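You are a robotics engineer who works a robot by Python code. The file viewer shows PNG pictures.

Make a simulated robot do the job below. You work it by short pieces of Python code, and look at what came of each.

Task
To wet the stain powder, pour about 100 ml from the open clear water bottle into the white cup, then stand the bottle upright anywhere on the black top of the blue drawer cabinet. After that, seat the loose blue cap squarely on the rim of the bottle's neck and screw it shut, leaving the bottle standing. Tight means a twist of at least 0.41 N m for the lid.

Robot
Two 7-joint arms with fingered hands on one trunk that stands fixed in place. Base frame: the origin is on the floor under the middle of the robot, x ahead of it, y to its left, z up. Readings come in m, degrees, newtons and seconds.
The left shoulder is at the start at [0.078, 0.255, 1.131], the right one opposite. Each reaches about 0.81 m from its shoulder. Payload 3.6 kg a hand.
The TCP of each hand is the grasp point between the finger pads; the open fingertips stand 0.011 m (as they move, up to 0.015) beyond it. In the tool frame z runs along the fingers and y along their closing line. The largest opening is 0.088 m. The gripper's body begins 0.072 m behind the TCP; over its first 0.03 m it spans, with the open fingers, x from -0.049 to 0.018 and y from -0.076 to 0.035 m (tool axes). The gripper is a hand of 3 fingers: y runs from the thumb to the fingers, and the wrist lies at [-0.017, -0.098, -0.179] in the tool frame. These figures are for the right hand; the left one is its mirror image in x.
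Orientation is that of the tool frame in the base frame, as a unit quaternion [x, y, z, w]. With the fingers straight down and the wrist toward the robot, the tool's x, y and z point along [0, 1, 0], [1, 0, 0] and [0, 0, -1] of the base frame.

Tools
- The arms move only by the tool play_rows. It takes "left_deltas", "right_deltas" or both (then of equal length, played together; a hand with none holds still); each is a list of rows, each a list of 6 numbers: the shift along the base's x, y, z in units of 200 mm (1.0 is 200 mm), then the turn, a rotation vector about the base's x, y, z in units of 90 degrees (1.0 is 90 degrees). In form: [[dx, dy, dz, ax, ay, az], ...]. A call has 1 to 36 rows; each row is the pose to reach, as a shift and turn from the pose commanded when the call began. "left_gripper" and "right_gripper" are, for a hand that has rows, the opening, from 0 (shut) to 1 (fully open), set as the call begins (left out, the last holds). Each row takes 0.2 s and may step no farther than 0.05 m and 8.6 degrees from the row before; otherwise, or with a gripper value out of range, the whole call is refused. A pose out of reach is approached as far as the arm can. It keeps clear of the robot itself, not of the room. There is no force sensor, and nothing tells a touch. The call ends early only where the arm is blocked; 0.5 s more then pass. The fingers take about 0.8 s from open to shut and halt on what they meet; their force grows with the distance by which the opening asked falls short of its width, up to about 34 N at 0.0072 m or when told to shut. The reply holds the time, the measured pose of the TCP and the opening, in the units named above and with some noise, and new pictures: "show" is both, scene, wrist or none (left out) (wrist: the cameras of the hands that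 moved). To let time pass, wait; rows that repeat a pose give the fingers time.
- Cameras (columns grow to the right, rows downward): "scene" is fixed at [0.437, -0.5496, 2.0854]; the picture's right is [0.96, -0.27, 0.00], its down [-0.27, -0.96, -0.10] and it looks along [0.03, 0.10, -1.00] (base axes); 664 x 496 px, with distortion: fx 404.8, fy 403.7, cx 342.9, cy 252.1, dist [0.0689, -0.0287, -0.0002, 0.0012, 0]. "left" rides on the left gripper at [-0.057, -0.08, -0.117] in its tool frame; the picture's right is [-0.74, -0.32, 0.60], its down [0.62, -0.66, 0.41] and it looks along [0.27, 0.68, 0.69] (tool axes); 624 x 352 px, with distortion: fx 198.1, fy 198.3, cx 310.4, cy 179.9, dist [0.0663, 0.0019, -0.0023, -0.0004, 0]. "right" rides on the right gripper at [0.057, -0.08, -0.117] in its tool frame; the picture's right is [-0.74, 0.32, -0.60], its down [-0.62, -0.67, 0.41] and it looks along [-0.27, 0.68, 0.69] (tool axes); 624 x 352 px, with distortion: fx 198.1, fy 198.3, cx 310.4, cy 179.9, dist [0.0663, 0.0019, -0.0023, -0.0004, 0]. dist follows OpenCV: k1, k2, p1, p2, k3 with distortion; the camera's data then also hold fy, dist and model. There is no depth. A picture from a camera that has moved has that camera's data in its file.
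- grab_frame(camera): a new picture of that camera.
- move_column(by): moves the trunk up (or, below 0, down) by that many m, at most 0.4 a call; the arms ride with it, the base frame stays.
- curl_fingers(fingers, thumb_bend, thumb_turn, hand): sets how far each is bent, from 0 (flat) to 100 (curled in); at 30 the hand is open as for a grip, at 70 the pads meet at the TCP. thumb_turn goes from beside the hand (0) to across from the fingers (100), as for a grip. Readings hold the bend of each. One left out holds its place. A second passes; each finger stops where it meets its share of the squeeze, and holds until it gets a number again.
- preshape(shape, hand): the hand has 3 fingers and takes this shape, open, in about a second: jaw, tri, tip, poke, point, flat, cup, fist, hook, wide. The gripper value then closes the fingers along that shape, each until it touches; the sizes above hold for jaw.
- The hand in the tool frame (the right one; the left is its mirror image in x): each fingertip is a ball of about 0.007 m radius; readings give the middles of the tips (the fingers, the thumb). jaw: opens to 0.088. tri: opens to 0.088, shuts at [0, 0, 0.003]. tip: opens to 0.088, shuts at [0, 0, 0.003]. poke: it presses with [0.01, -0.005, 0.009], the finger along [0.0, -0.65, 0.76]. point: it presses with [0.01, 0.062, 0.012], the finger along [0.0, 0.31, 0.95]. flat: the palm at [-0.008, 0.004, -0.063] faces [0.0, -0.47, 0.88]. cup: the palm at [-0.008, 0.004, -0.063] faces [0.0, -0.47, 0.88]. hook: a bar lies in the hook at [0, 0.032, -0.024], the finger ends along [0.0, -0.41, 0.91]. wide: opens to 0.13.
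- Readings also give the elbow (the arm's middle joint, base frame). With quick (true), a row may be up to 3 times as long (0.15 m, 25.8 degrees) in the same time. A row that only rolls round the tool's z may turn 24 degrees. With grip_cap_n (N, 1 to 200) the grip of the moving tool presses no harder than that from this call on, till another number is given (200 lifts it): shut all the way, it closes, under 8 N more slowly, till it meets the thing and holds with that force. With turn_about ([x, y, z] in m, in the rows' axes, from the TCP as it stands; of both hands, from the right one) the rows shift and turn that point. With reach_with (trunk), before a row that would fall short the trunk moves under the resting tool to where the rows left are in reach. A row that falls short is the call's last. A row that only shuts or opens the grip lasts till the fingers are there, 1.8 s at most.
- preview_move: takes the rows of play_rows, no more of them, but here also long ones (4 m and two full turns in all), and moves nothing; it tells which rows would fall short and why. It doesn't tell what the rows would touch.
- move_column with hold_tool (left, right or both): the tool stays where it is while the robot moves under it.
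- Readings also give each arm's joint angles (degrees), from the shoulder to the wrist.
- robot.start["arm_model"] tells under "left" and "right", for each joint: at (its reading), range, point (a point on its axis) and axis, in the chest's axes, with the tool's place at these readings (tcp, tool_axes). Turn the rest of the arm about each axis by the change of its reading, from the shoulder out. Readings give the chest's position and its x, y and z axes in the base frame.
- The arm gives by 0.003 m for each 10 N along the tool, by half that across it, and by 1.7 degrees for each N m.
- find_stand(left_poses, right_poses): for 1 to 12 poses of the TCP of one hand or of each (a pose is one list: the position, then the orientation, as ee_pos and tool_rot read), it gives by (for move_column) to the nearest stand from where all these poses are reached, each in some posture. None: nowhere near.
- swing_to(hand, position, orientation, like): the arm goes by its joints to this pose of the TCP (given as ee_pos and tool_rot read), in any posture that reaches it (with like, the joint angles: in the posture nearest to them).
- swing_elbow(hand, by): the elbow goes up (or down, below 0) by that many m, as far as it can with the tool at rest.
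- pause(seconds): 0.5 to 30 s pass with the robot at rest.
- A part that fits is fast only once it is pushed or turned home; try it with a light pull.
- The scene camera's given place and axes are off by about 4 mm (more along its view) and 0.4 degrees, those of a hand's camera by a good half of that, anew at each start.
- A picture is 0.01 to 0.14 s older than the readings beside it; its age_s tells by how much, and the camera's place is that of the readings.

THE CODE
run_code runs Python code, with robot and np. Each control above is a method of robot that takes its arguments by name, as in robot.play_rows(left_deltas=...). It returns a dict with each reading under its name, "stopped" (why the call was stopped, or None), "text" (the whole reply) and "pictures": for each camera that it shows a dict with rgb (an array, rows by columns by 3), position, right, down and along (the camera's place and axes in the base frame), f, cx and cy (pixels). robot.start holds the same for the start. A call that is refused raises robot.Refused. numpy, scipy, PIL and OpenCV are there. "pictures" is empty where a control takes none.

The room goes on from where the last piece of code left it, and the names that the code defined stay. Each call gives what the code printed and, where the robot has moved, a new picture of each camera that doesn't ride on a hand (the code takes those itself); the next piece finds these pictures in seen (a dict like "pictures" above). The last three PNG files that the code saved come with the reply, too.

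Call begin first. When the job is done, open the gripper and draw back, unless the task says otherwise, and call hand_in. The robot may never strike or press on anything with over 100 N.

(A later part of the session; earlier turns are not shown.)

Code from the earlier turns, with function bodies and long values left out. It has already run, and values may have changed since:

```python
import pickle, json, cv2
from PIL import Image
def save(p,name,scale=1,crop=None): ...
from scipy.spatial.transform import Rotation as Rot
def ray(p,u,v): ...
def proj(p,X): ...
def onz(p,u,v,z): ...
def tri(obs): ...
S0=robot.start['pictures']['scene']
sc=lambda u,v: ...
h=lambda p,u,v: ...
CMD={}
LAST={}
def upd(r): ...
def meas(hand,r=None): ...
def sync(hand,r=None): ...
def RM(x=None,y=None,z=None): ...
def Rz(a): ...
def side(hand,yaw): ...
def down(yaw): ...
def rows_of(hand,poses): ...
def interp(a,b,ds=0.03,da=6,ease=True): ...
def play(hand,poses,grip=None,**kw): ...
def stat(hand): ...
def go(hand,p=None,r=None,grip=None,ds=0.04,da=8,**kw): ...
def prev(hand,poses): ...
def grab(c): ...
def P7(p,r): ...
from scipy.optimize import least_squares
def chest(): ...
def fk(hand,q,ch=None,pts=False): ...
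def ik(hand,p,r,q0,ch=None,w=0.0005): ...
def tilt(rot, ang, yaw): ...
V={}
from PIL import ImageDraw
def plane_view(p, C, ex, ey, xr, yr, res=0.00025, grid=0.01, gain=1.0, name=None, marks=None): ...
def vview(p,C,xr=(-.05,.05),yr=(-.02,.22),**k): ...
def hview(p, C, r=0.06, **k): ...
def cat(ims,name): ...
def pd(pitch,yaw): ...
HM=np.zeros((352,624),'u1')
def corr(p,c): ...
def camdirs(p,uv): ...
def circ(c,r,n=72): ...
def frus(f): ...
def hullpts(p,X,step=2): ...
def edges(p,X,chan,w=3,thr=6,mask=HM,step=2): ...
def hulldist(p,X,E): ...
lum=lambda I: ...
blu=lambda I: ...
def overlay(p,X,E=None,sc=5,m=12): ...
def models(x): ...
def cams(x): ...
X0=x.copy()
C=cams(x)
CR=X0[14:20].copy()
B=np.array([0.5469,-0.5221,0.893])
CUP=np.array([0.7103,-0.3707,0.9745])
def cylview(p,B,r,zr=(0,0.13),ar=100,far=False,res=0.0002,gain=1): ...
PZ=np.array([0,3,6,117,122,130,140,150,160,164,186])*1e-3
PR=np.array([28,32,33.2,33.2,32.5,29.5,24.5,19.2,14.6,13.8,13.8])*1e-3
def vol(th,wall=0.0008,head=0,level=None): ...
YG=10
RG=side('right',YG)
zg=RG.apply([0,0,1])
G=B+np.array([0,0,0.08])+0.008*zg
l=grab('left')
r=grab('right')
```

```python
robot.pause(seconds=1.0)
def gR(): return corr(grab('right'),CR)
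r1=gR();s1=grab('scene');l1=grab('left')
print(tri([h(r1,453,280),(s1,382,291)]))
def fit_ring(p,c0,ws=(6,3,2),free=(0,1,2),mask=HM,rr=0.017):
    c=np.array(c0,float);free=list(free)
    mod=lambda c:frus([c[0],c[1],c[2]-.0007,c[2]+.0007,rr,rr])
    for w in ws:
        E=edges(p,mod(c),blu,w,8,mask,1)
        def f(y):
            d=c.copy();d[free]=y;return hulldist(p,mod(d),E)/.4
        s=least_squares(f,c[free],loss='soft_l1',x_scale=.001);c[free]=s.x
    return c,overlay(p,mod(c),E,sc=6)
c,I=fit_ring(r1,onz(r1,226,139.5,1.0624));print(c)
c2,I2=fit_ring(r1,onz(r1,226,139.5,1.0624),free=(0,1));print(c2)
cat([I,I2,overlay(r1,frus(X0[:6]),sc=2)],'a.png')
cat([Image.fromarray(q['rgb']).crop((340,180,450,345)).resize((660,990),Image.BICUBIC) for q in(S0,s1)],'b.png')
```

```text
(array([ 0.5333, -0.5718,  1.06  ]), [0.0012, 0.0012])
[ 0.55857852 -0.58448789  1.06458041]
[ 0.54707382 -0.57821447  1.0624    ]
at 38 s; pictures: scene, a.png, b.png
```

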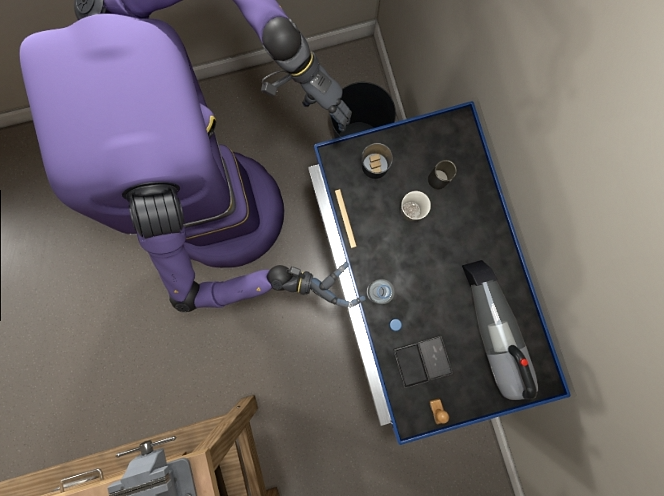

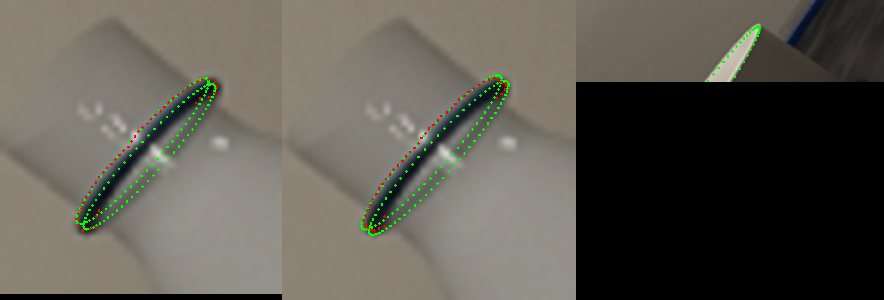

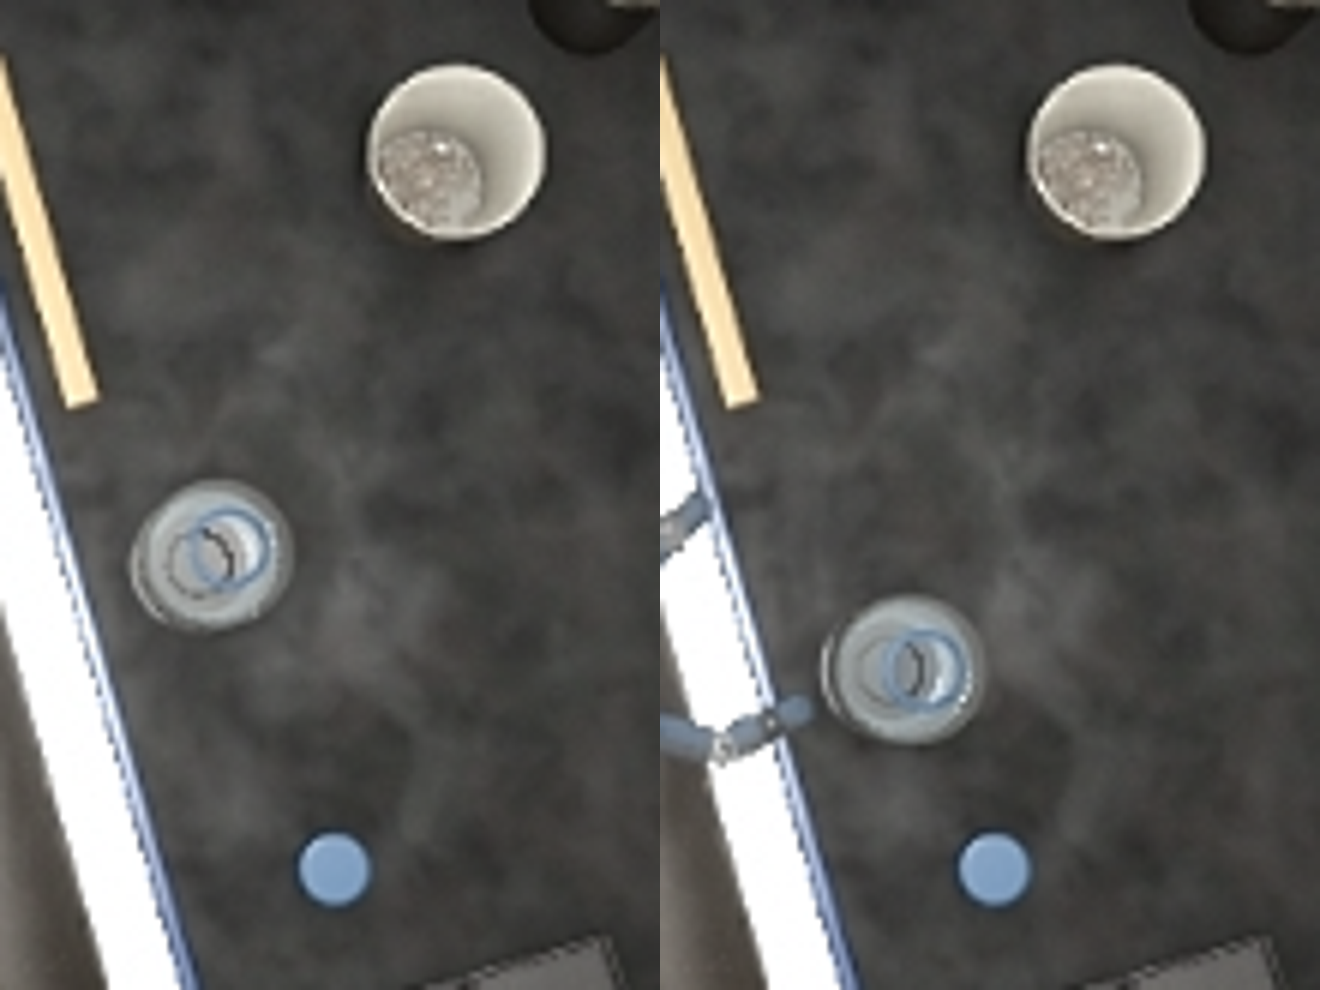

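```python
a=onz(S0,340+228/6-.5,180+550/6-.5,1.0624);b=onz(s1,340+264/6-.5,180+670/6-.5,1.0624);print(a,b,b-a)
B0=B.copy();B=B0+(b-a);print(B)
G=B+np.array([0,0,0.08])+0.008*zg
go('right',CMD['right'][0]-0.02*zg)
go('right',G-0.085*zg,RG)
r2=gR();s2=grab('scene')
cat([vview(r1,B,gain=1.3),vview(r2,B,gain=1.3),Image.fromarray(s2['rgb']).crop((300,230,420,345)).resize((840,805),Image.BICUBIC)],'a.png')
```

```text
[ 0.53533686 -0.52177414  1.0624    ] [ 0.53597637 -0.57418911  1.0624    ] [ 0.00063951 -0.05241497  0.        ]
[ 0.54753951 -0.57451497  0.893     ]
right t 38.5 pos [ 0.4642 -0.5341  0.9734] err mm [-1.9  2.2  0.4] rot err [-0.12  0.4  -0.18] w 0.0877 bend [30.0, 30.0, 97.0] q [-17.2, 32.3, 28.8, 123.0, -15.4, -29.4, 142.9] elb [-0.0138, -0.4307, 0.8984]
right t 39.4 pos [ 0.4689 -0.5881  0.9736] err mm [-2.8 -0.2  0.6] rot err [-0.12  0.4  -0.18] w 0.0877 bend [30.0, 30.0, 97.0] q [-17.9, 38.3, 32.9, 114.4, -10.6, -23.3, 144.8] elb [-0.0062, -0.4606, 0.9141]
at 39 s; pictures: scene, a.png
```

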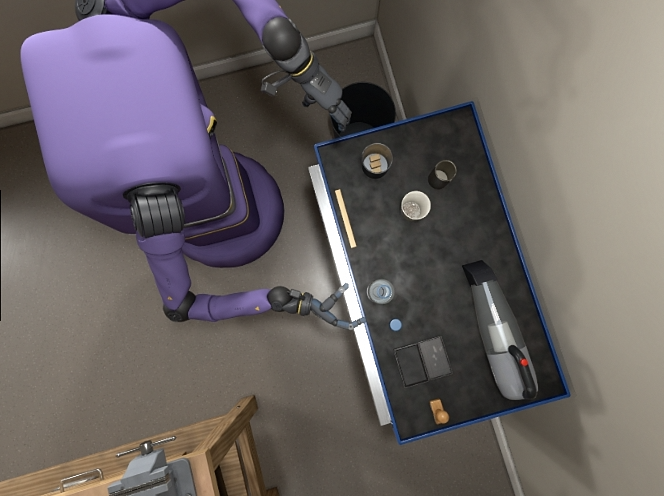

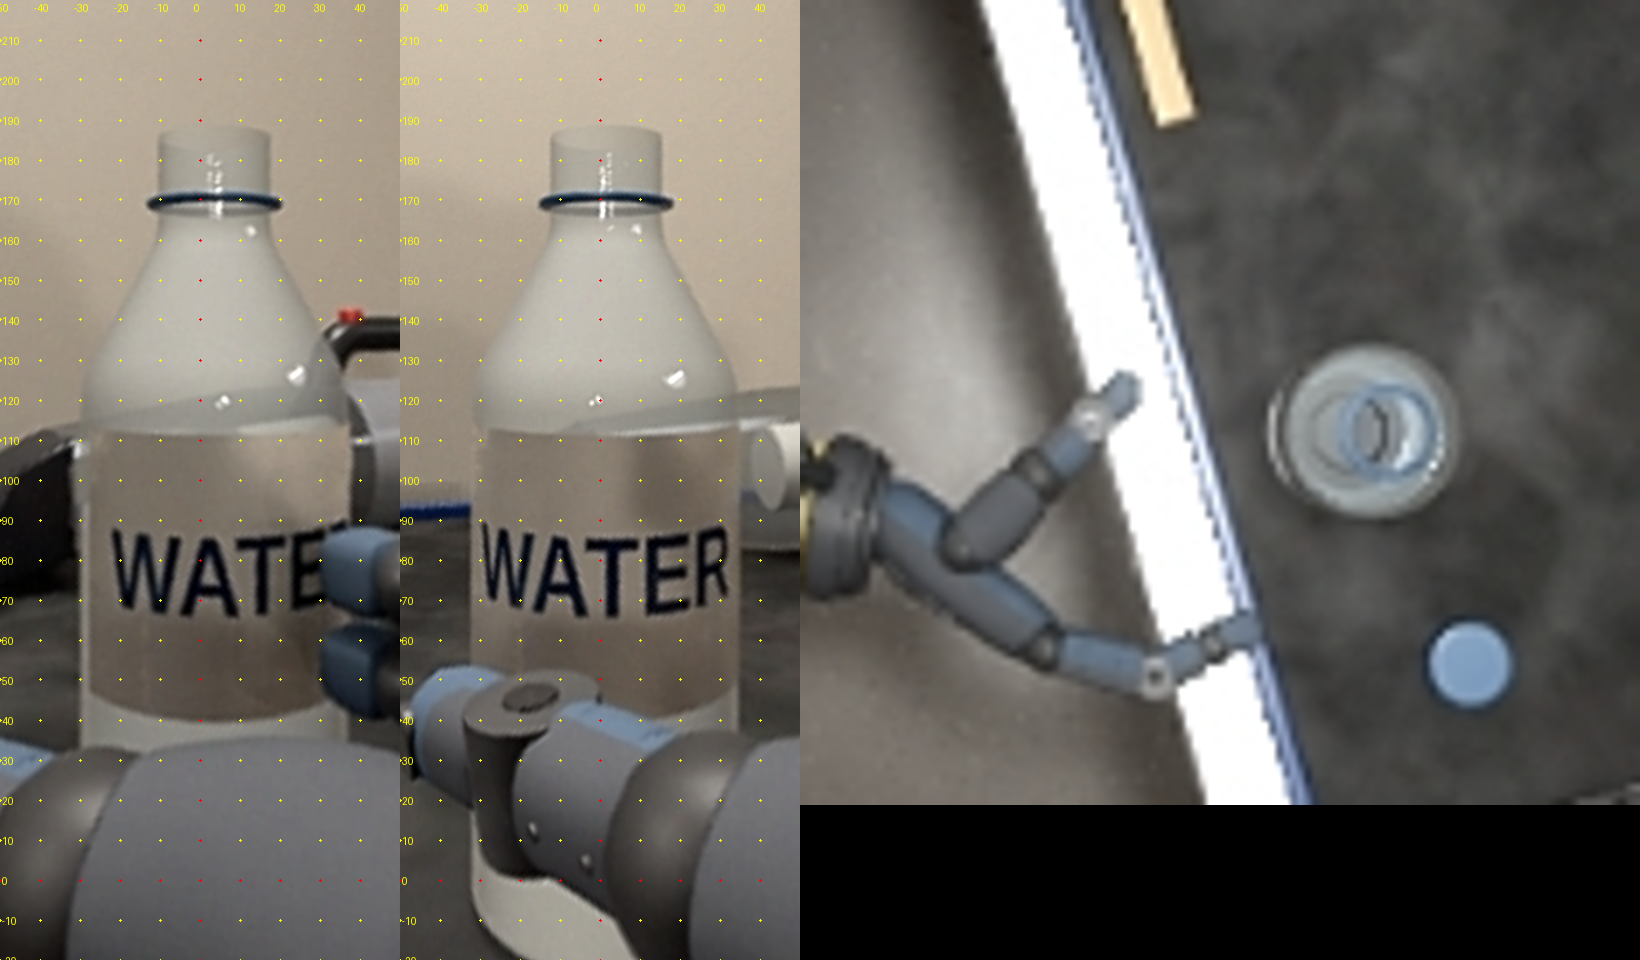

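```python
B=np.array([0.546,-0.576,0.893])
G=B+np.array([0,0,0.08])+0.006*zg
go('right',G,RG,ds=0.015)
robot.pause(seconds=0.5)
r3=gR();s3=grab('scene')
def scrop(s,box,sc=7): return Image.fromarray(s['rgb']).crop(box).resize(((box[2]-box[0])*sc,(box[3]-box[1])*sc),Image.BICUBIC)
cat([vview(r3,B,gain=1.3),scrop(s3,(320,240,420,345),9)],'a.png');save(r3,'b.png',2)
```

```text
right t 41.5 pos [ 0.5505 -0.5743  0.9727] err mm [-1.4  0.7 -0.3] rot err [-0.12  0.4  -0.18] w 0.0877 bend [30.0, 30.0, 97.0] q [1.1, 40.4, 18.6, 104.1, -14.9, -27.3, 144.1] elb [0.0748, -0.4643, 0.9072]
at 42 s; pictures: scene, a.png, b.png
```

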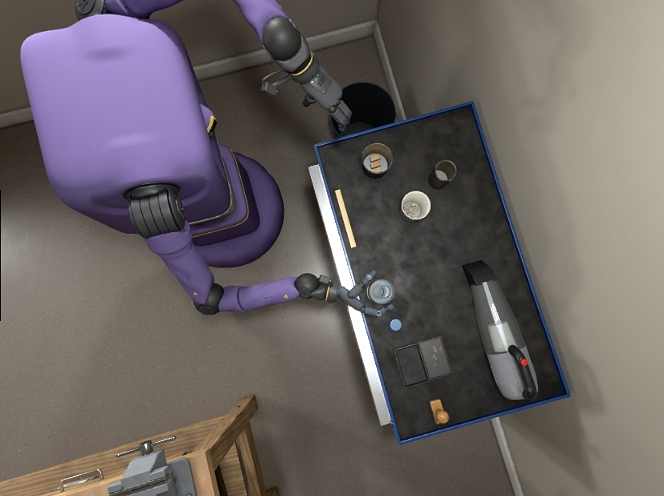

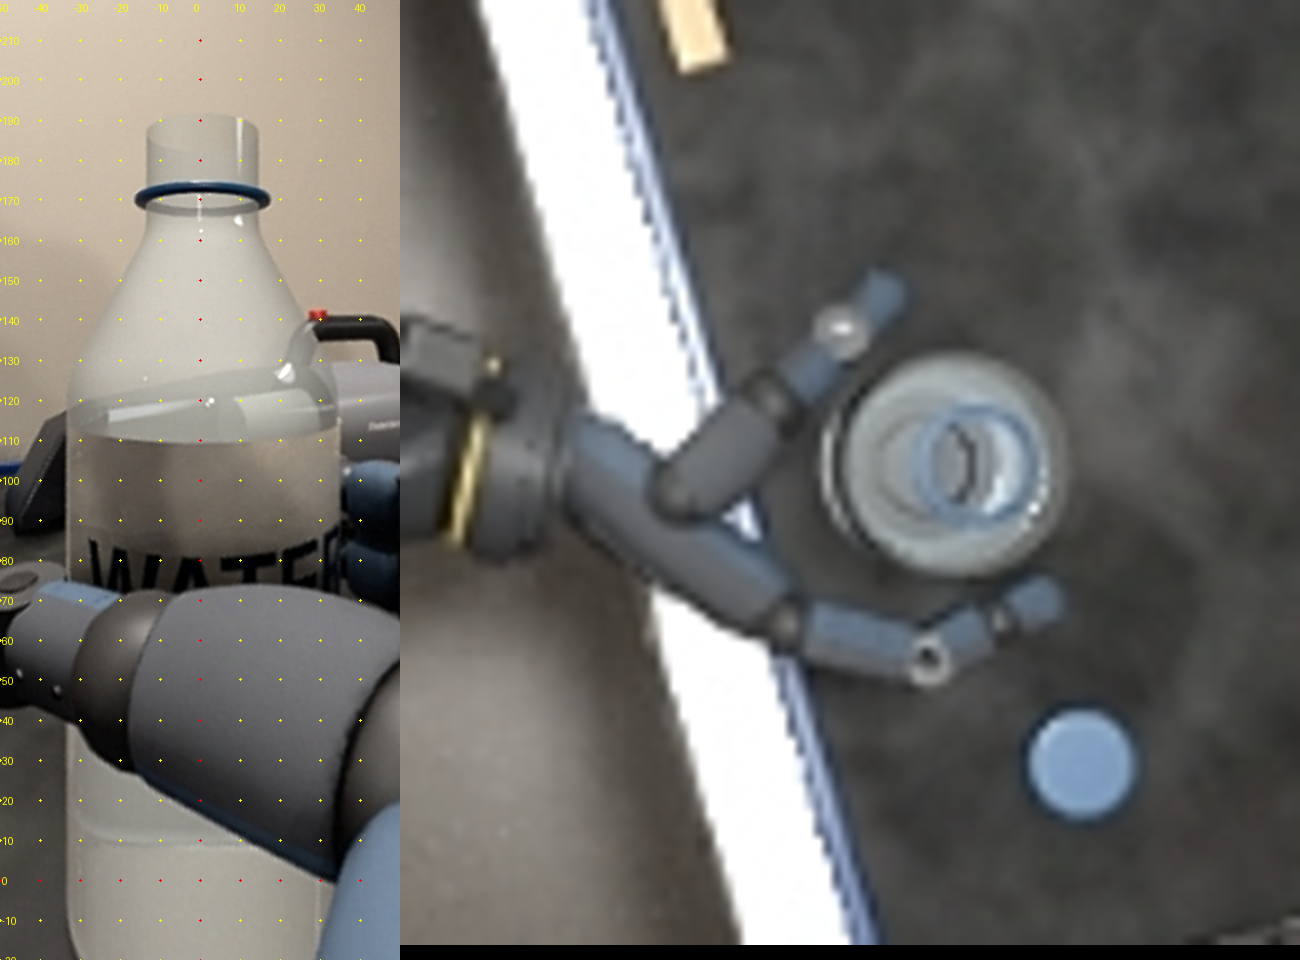

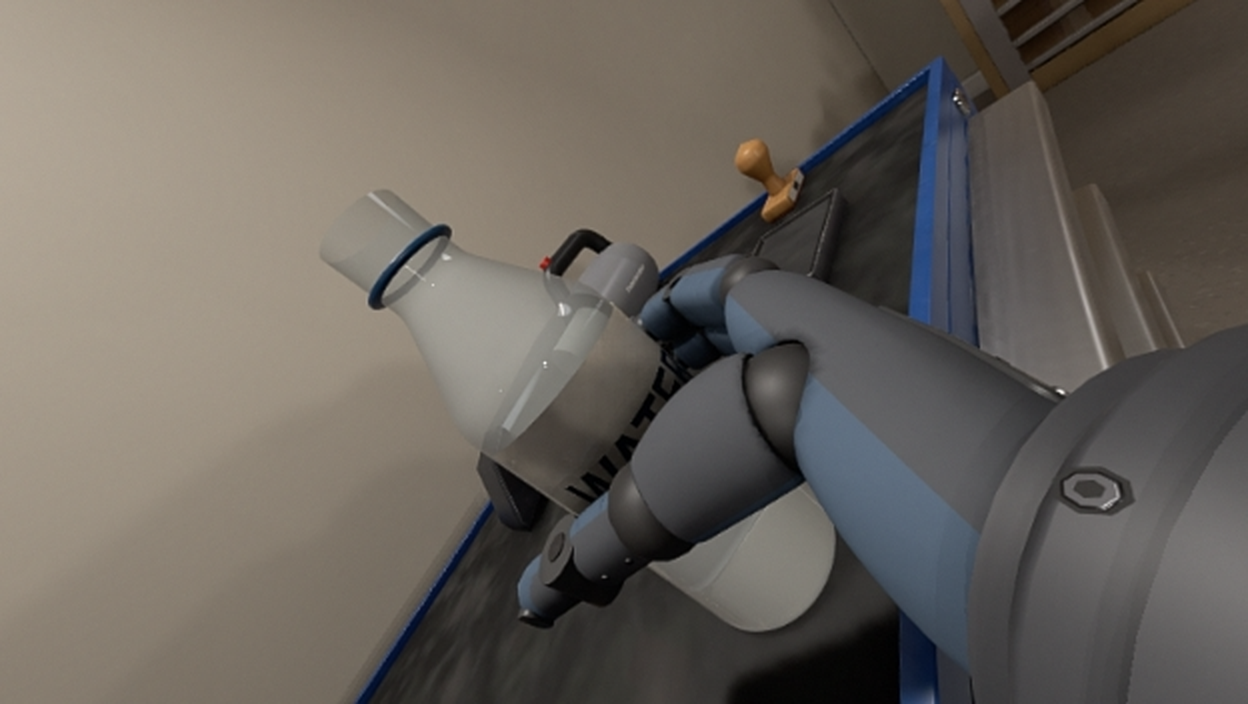

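```python
G=B+np.array([0,0,0.08])+0.009*zg
go('right',G,RG)
def hold(hand,n=3,grip=None,**kw):
    o=play(hand,[CMD[hand]]*n,grip,**kw);stat(hand);return o
hold('right',4,0.0,grip_cap_n=6)
hold('right',4,0.0,grip_cap_n=30)
print(LAST['right_fingertips'])
r4=gR();s4=grab('scene')
cat([vview(r4,B,gain=1.3),scrop(s4,(320,240,420,345),9)],'a.png');save(r4,'b.png',2)
```

```text
right t 42.5 pos [ 0.5544 -0.573   0.9737] err mm [-0.5  1.4  0.7] rot err [-0.12  0.4  -0.18] w 0.0877 bend [30.0, 30.0, 97.0] q [1.8, 40.4, 18.2, 103.8, -15.0, -27.4, 143.9] elb [0.0793, -0.4655, 0.902]
right t 44.9 pos [ 0.5549 -0.5727  0.9736] err mm [0.  1.7 0.6] rot err [-0.12  0.4  -0.18] w 0.0588 bend [42.0, 45.0, 99.0] q [1.9, 40.4, 18.1, 103.8, -15.0, -27.4, 143.9] elb [0.0793, -0.4655, 0.902]
right t 45.8 pos [ 0.5549 -0.5729  0.9736] err mm [0.  1.5 0.6] rot err [-0.12  0.4  -0.18] w 0.0495 bend [44.0, 52.0, 99.0] q [1.9, 40.4, 18.1, 103.7, -15.0, -27.4, 143.9] elb [0.0793, -0.4655, 0.902]
[[0.0104, 0.0356, 0.0033], [-0.0097, 0.0359, 0.0035], [-0.0002, -0.0331, 0.0038]]
at 46 s; pictures: scene, a.png, b.png
```

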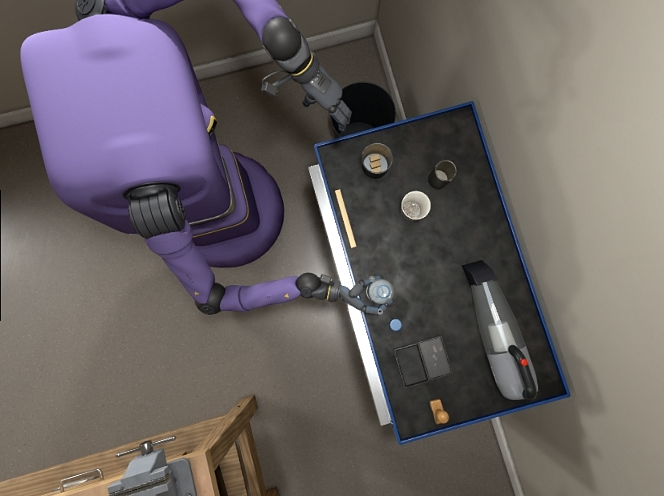

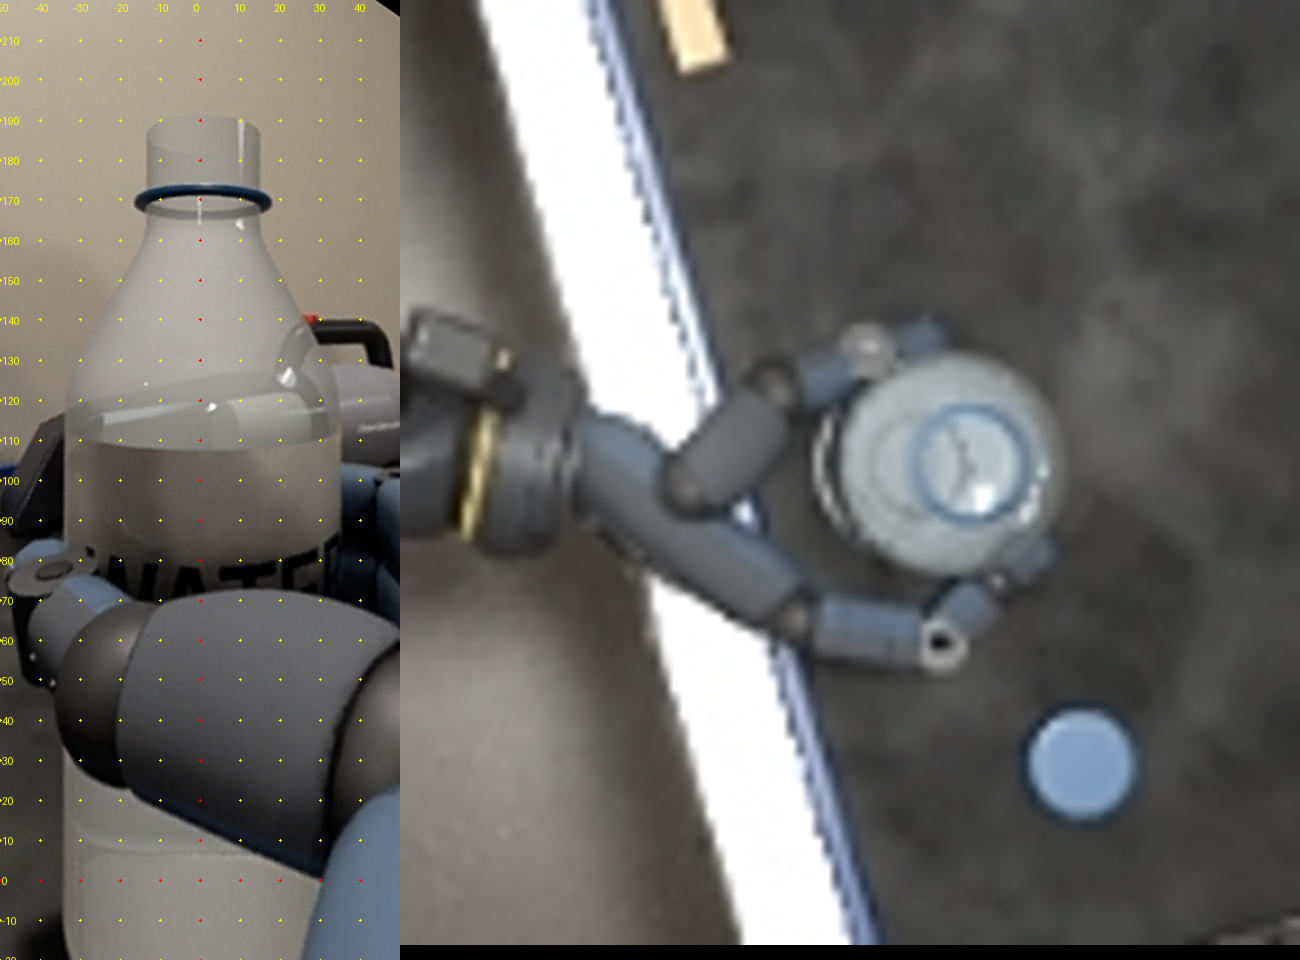

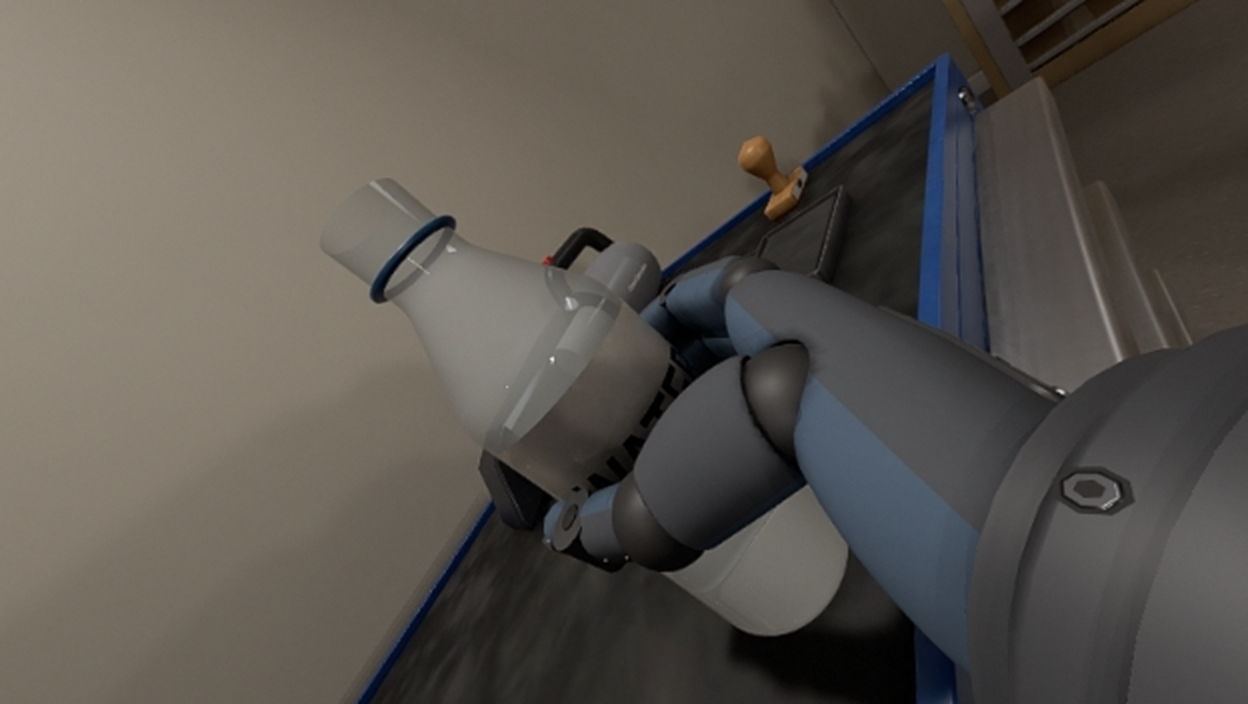

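```python
pm,rm=meas('right')
Bt=np.array([0.5445,-0.5755,0.893])
BT=rm.inv().apply(Bt-pm); AT=rm.inv().apply([0,0,1.]); print(BT,AT)
go('right',G+[0,0,0.05],RG,ds=0.015)
r5=gR()
go('right',(0.54,-0.45,1.10),side('right',30),ds=0.025,da=5)
go('right',(0.53,-0.34,1.13),side('right',40),ds=0.025,da=5)
robot.pause(seconds=2)
r6=gR();l6=grab('left');upd(robot.pause(seconds=0.5));P6=meas('right')
def edgeov(a,b):
    e=cv2.Canny(cv2.resize(a['rgb'],None,fx=3,fy=3,interpolation=cv2.INTER_CUBIC),15,40)
    im=cv2.resize(b['rgb'],None,fx=3,fy=3,interpolation=cv2.INTER_CUBIC).copy();im[e>0]=(0,255,0);return Image.fromarray(im[200:1000,420:1350])
cat([edgeov(r4,r5),edgeov(r4,r6)],'a.png');save(l6,'b.png',2)
```

```text
[-0.08067515  0.00072394 -0.01011314] [ 9.99973999e-01  8.04020905e-04 -7.16618632e-03]
right t 47.2 pos [ 0.5543 -0.5721  1.0245] err mm [-0.6  2.3  1.5] rot err [-0.04  0.4  -0.26] w 0.0486 bend [44.0, 52.0, 100.0] q [1.9, 47.2, 18.8, 108.8, -7.9, -34.8, 143.2] elb [0.0785, -0.49, 0.9321]
right t 49.3 pos [ 0.5396 -0.4474  1.0991] err mm [-0.4  2.6 -0.9] rot err [ 0.21  0.14 -0.1 ] w 0.0486 bend [44.0, 52.0, 100.0] q [-5.1, 61.8, 21.5, 126.0, 10.5, -36.3, 144.2] elb [0.0702, -0.5339, 0.994]
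right t 51.2 pos [ 0.5295 -0.3392  1.1313] err mm [-0.5  0.8  1.3] rot err [0.22 0.34 0.02] w 0.0484 bend [44.0, 52.0, 100.0] q [10.8, 66.2, 5.2, 136.2, 12.2, -45.0, 148.0] elb [0.1103, -0.5439, 1.0145]
at 54 s; pictures: scene, a.png, b.png
```

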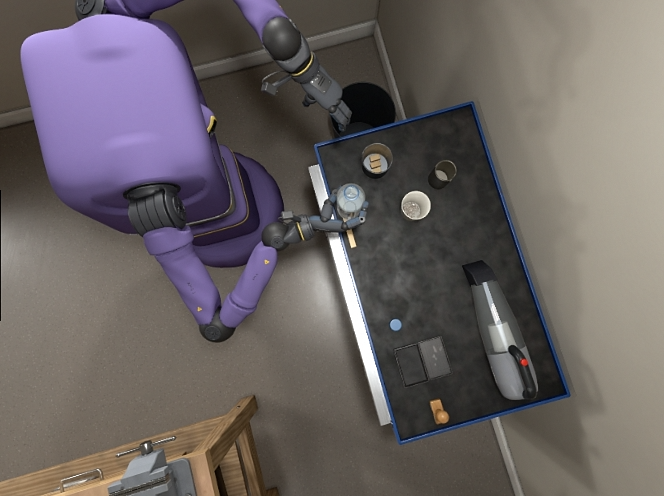

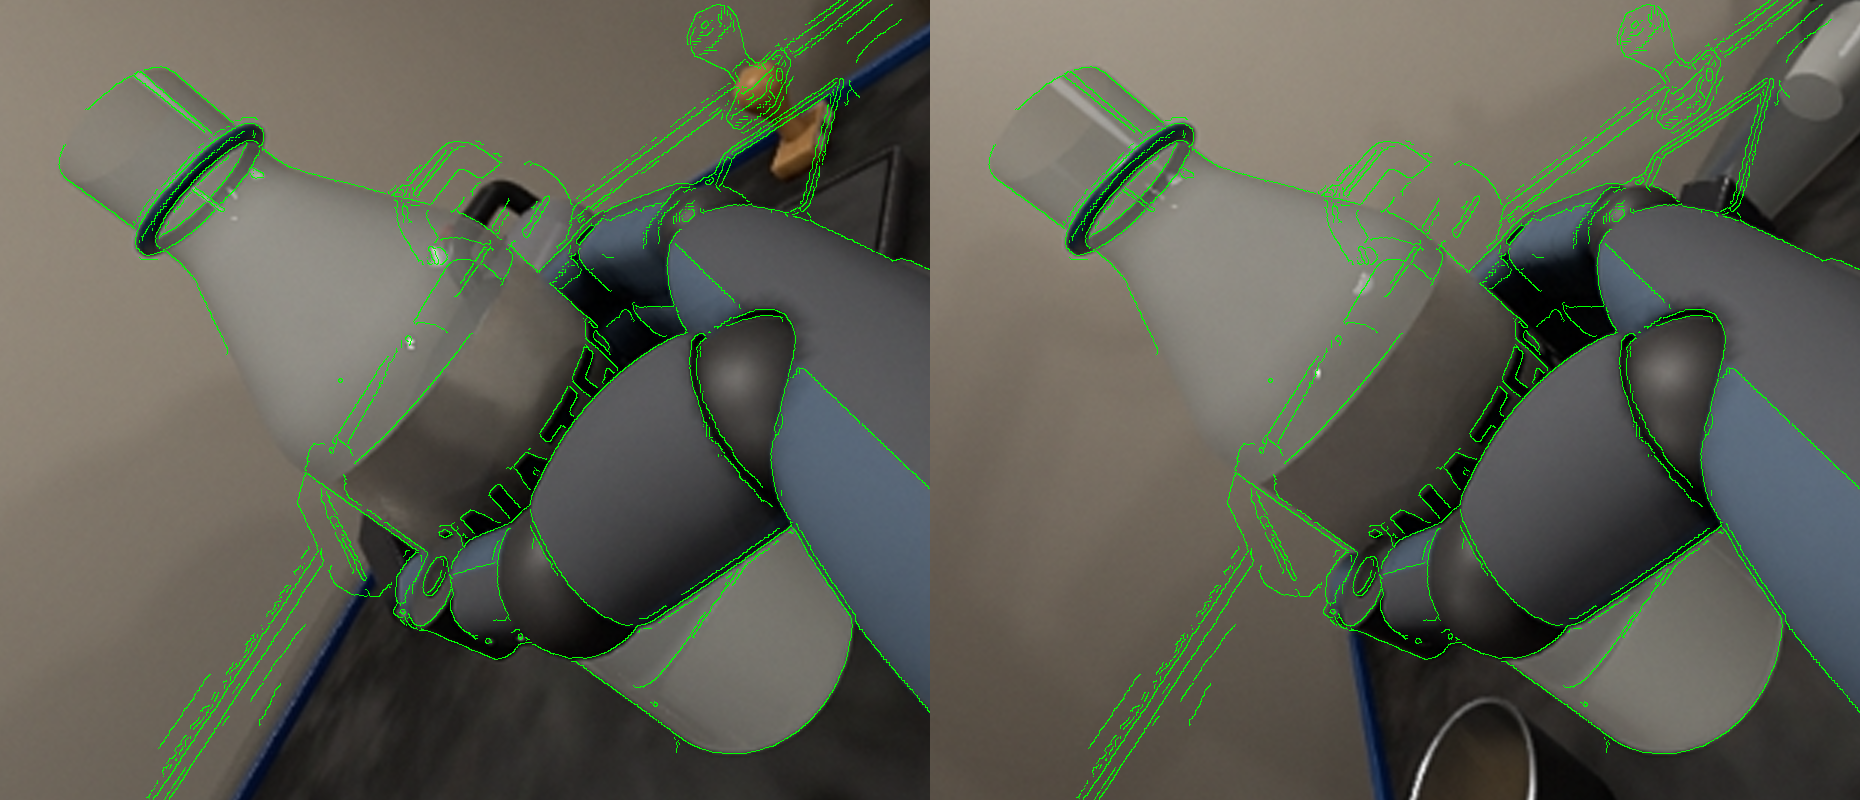

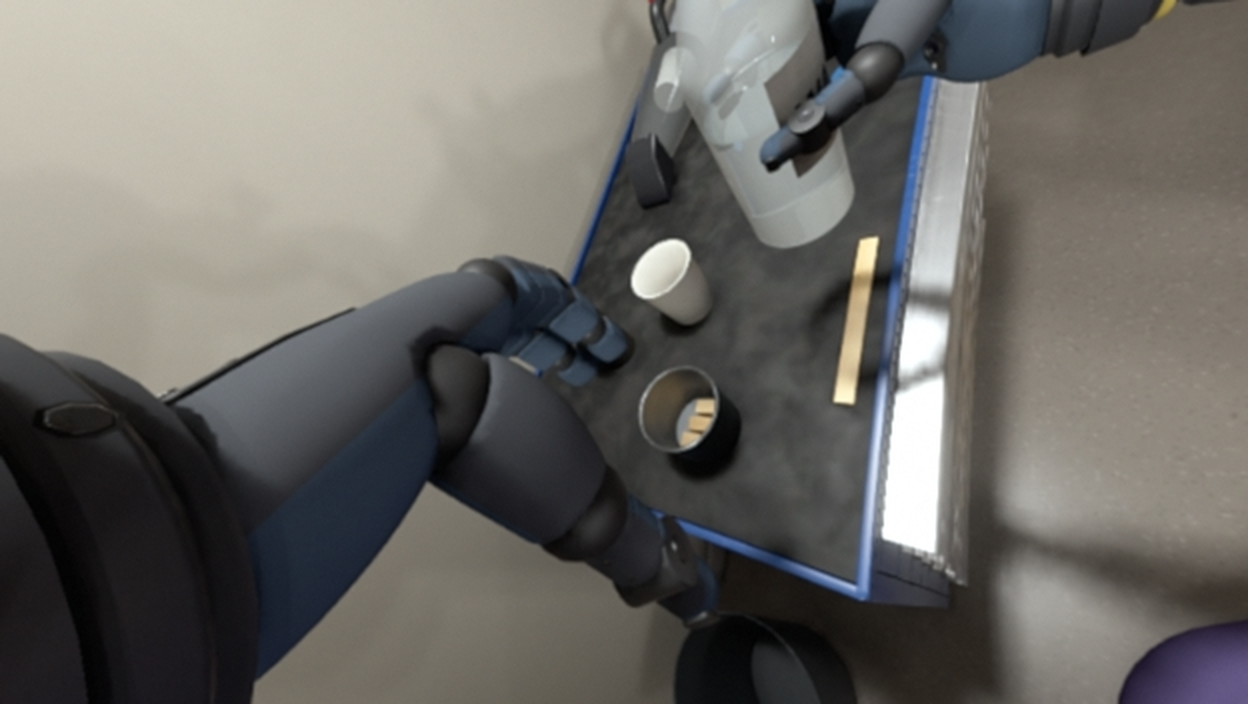

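```python
LV=((0.53,-0.17,1.13),pd(62,-52))
prev('left',[LV]);go('left',*LV);upd(robot.pause(seconds=1))
def bottle_now():
    pm,rm=meas('right');return pm+rm.apply(BT),rm.apply(AT)
l7=grab('left');b7,a7=bottle_now();print(b7,a7)
save(l7,'b.png',2)
cat([vview(l7,b7,gain=1.0,yr=(-.03,.21)),cylview(l7,b7,0.0324,ar=80,gain=.7),cylview(l7,b7,0.0324,ar=80,far=True,gain=.7)],'a.png')
```

```text
every row is in reach
left fingertips at the last pose, as now bent (base frame): [[0.549, -0.21, 1.153], [0.564, -0.198, 1.153], [0.501, -0.132, 1.107]]
left t 55.9 pos [ 0.5294 -0.1671  1.1328] err mm [-0.6  2.9  2.8] rot err [-0.16  0.1  -0.28] w 0.0878 bend [30.0, 30.0, 97.0] q [113.0, 6.8, -86.9, 90.5, 59.2, -43.0, 51.5] elb [0.3786, 0.2629, 1.2176]
[ 0.52174321 -0.3455463   1.0504427 ] [ 9.50493404e-04 -9.08703400e-03  9.99958260e-01]
at 57 s; pictures: scene, b.png, a.png
```

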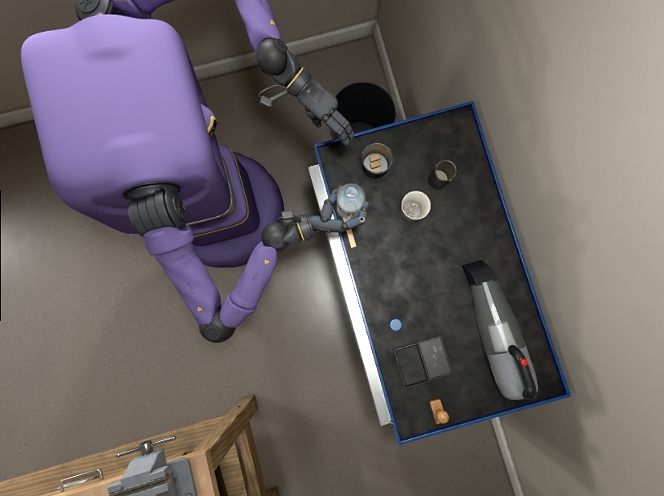

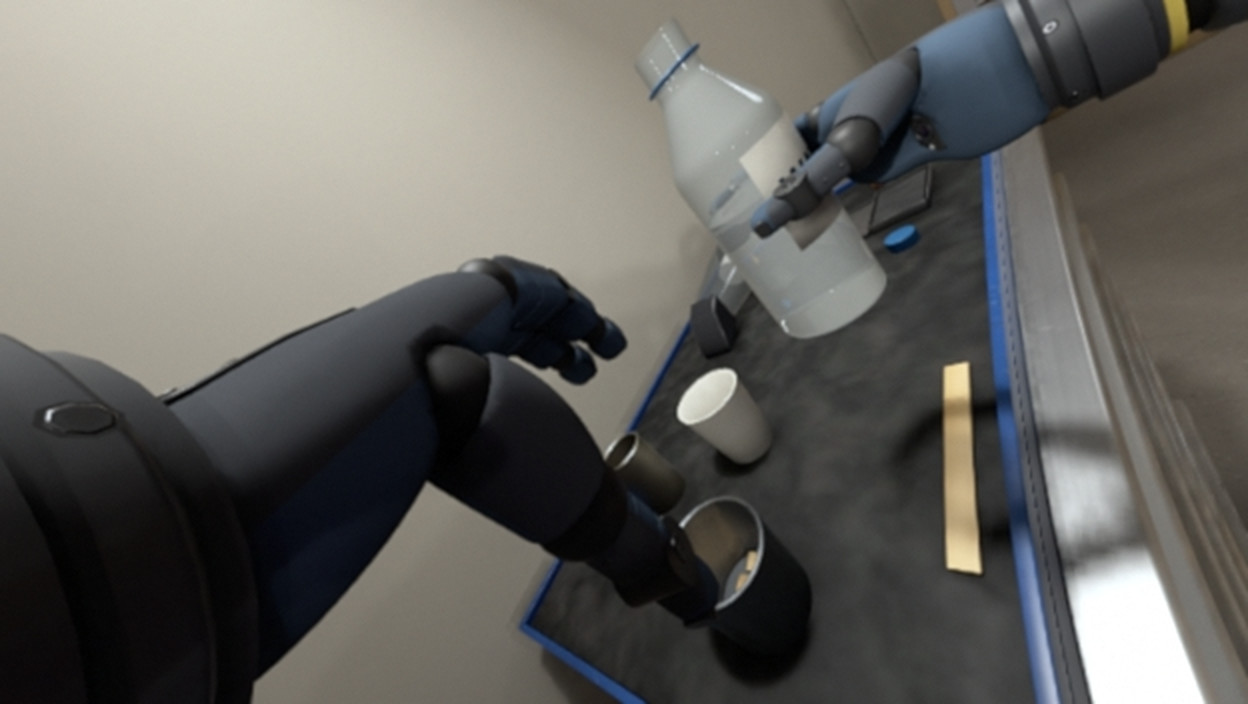

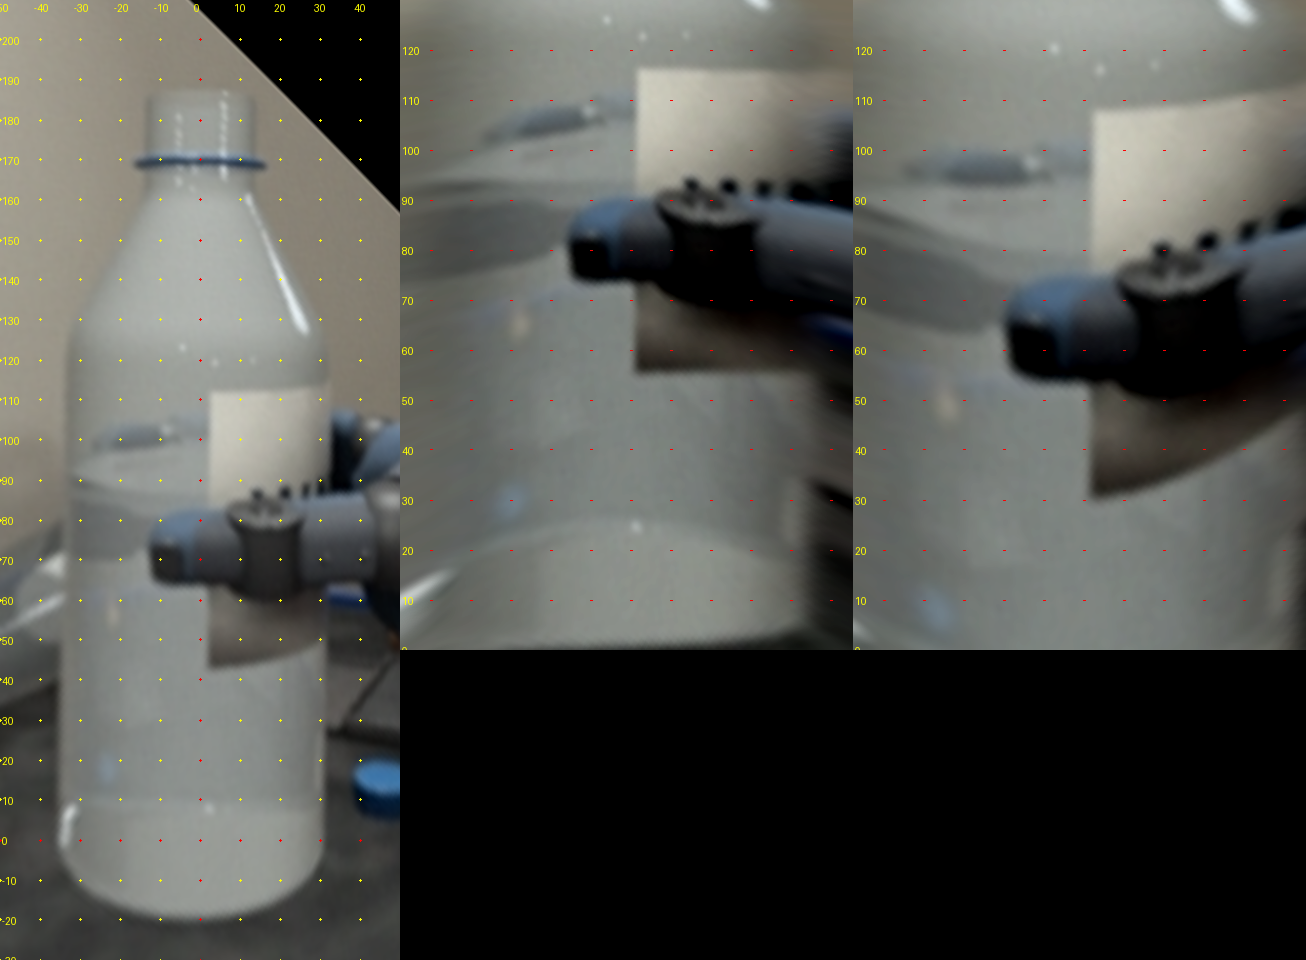

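```python
YP=20
dP=np.array([np.cos(np.radians(YP+53)),np.sin(np.radians(YP+53)),0]);ZU=np.array([0,0,1.])
def align(a,b):
    v=np.cross(a,b);n=np.linalg.norm(v);return Rot.from_rotvec(v/n*np.arctan2(n,a@b))
def upright(yaw):
    r=side('right',yaw);return align(r.apply(AT),ZU)*r
def pourpose(th,s=-0.012,hh=0.023):
    r=tilt(upright(YP),th,YP);t=np.radians(th)
    ax=np.sin(t)*dP+np.cos(t)*ZU;lo=np.cos(t)*dP-np.sin(t)*ZU
    lip=CUP+s*dP+hh*ZU
    base=lip-0.186*ax-0.0138*lo
    return base-r.apply(BT),r
p68=pourpose(68,-0.014,0.028)
pS=np.r_[(CUP-0.125*dP)[:2],1.035]
def pp(th):
    if th>=68:
        k=min(1,(th-68)/10);return pourpose(th,-0.014+0.002*k,0.028-0.006*k)
    k=th/68;return pS+(p68[0]-pS)*k**1.5,tilt(upright(YP),th,YP)
zz=np.linspace(0,0.186,94);BP=np.concatenate([circ((0,0,z),np.interp(z,PZ,PR),36) for z in zz]+[circ((0,0,.169),.017,36)])
RB=align(ZU,AT)
def clear(p,r):
    X=p+r.apply(BT+RB.apply(BP));rr=np.linalg.norm(X[:,:2]-CUP[:2],axis=1)
    d=np.hypot(np.maximum(rr-.0405,0),np.maximum(X[:,2]-CUP[2],0));return round(d.min(),4),round(X[:,2].min()-.893,3)
for th in (0,15,30,45,55,62,68,74,78,82,86,88): print(th,pp(th)[0].round(3),clear(*pp(th)))
prev('right',[((0.60,-0.46,1.10),upright(25))]+[pp(t) for t in(0,20,40,60,75,88)])
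```

```text
0 [ 0.674 -0.49   1.035] (np.float64(0.0586), np.float64(0.061))
15 [ 0.675 -0.489  1.028] (np.float64(0.0685), np.float64(0.052))
30 [ 0.677 -0.488  1.016] (np.float64(0.0651), np.float64(0.042))
45 [ 0.68  -0.486  1.   ] (np.float64(0.0474), np.float64(0.034))
55 [ 0.682 -0.484  0.987] (np.float64(0.0321), np.float64(0.03))
62 [ 0.683 -0.483  0.978] (np.float64(0.021), np.float64(0.026))
68 [ 0.685 -0.482  0.969] (np.float64(0.0099), np.float64(0.024))
74 [ 0.684 -0.484  0.976] (np.float64(0.0105), np.float64(0.038))
78 [ 0.684 -0.484  0.981] (np.float64(0.0107), np.float64(0.047))
82 [ 0.684 -0.485  0.989] (np.float64(0.0132), np.float64(0.059))
86 [ 0.684 -0.486  0.996] (np.float64(0.0157), np.float64(0.072))
88 [ 0.684 -0.485  1.   ] (np.float64(0.017), np.float64(0.078))
every row is in reach
right fingertips at the last pose, as now bent (base frame): [[0.708, -0.482, 1.028], [0.702, -0.502, 1.028], [0.666, -0.477, 0.973]]
at 57 s; pictures: scene
```

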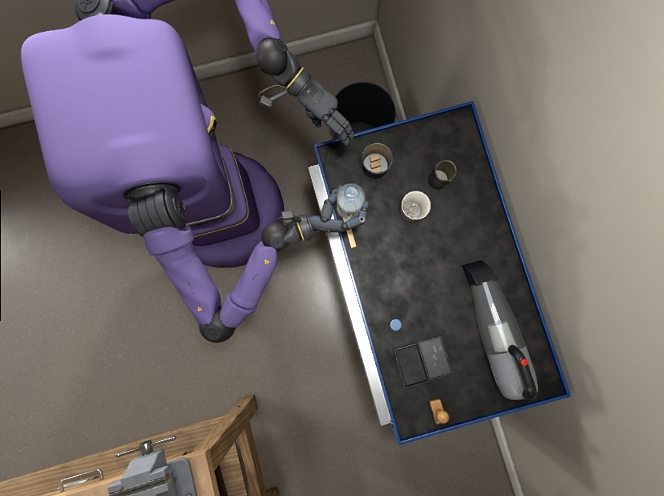

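```python
go('right',(0.61,-0.47,1.10),upright(25),ds=0.025,da=5)
go('right',*pp(0),ds=0.02,da=5)
sm=lambda n:(lambda t:t*t*(3-2*t))(np.arange(1,n+1)/n)
play('right',[pp(t) for t in 68*sm(30)]);stat('right')
upd(robot.pause(seconds=1.5))
def theta():
    b,a=bottle_now();return np.degrees(np.arccos(a[2]))
def lipnow():
    b,a=bottle_now();lo=-ZU+a*a[2];lo/=np.linalg.norm(lo);return b+0.186*a+0.0138*lo
print(theta(),lipnow()-CUP)
r8=gR();l8=grab('left');s8=grab('scene')
cat([edgeov(r4,r8),scrop(s8,(360,165,470,290),6)],'a.png');save(l8,'b.png',2)
plane_view(r8,CUP,-dP,ZU,(-.06,.12),(-.09,.09),res=0.0002,gain=1.2,name='c.png',marks=[circ(CUP,.0403),lipnow()])
```

```text
right t 59.4 pos [ 0.6096 -0.4682  1.1027] err mm [-0.4  1.8  2.7] rot err [ 0.13  0.04 -0.33] w 0.0478 bend [44.0, 53.0, 100.0] q [21.5, 61.1, -1.8, 111.9, 6.0, -39.3, 144.4] elb [0.1369, -0.5259, 0.9946]
right t 61.3 pos [ 0.6721 -0.4888  1.0349] err mm [-1.7  1.4 -0.1] rot err [ 0.35  0.07 -0.21] w 0.0477 bend [44.0, 53.0, 99.0] q [31.7, 46.7, -9.4, 93.4, -7.5, -32.3, 142.8] elb [0.1866, -0.4749, 0.9479]
right t 67.4 pos [ 0.6832 -0.4816  0.9702] err mm [-1.4  0.7  0.9] rot err [ 0.09 -0.13 -0.18] w 0.0478 bend [44.0, 53.0, 100.0] q [41.0, 56.7, -34.1, 89.5, -24.1, -34.9, 107.4] elb [0.1949, -0.5073, 0.9945]
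67.82753072872629 [-0.00505742 -0.01294566  0.02932431]
at 69 s; pictures: scene, a.png, b.png, c.png
```

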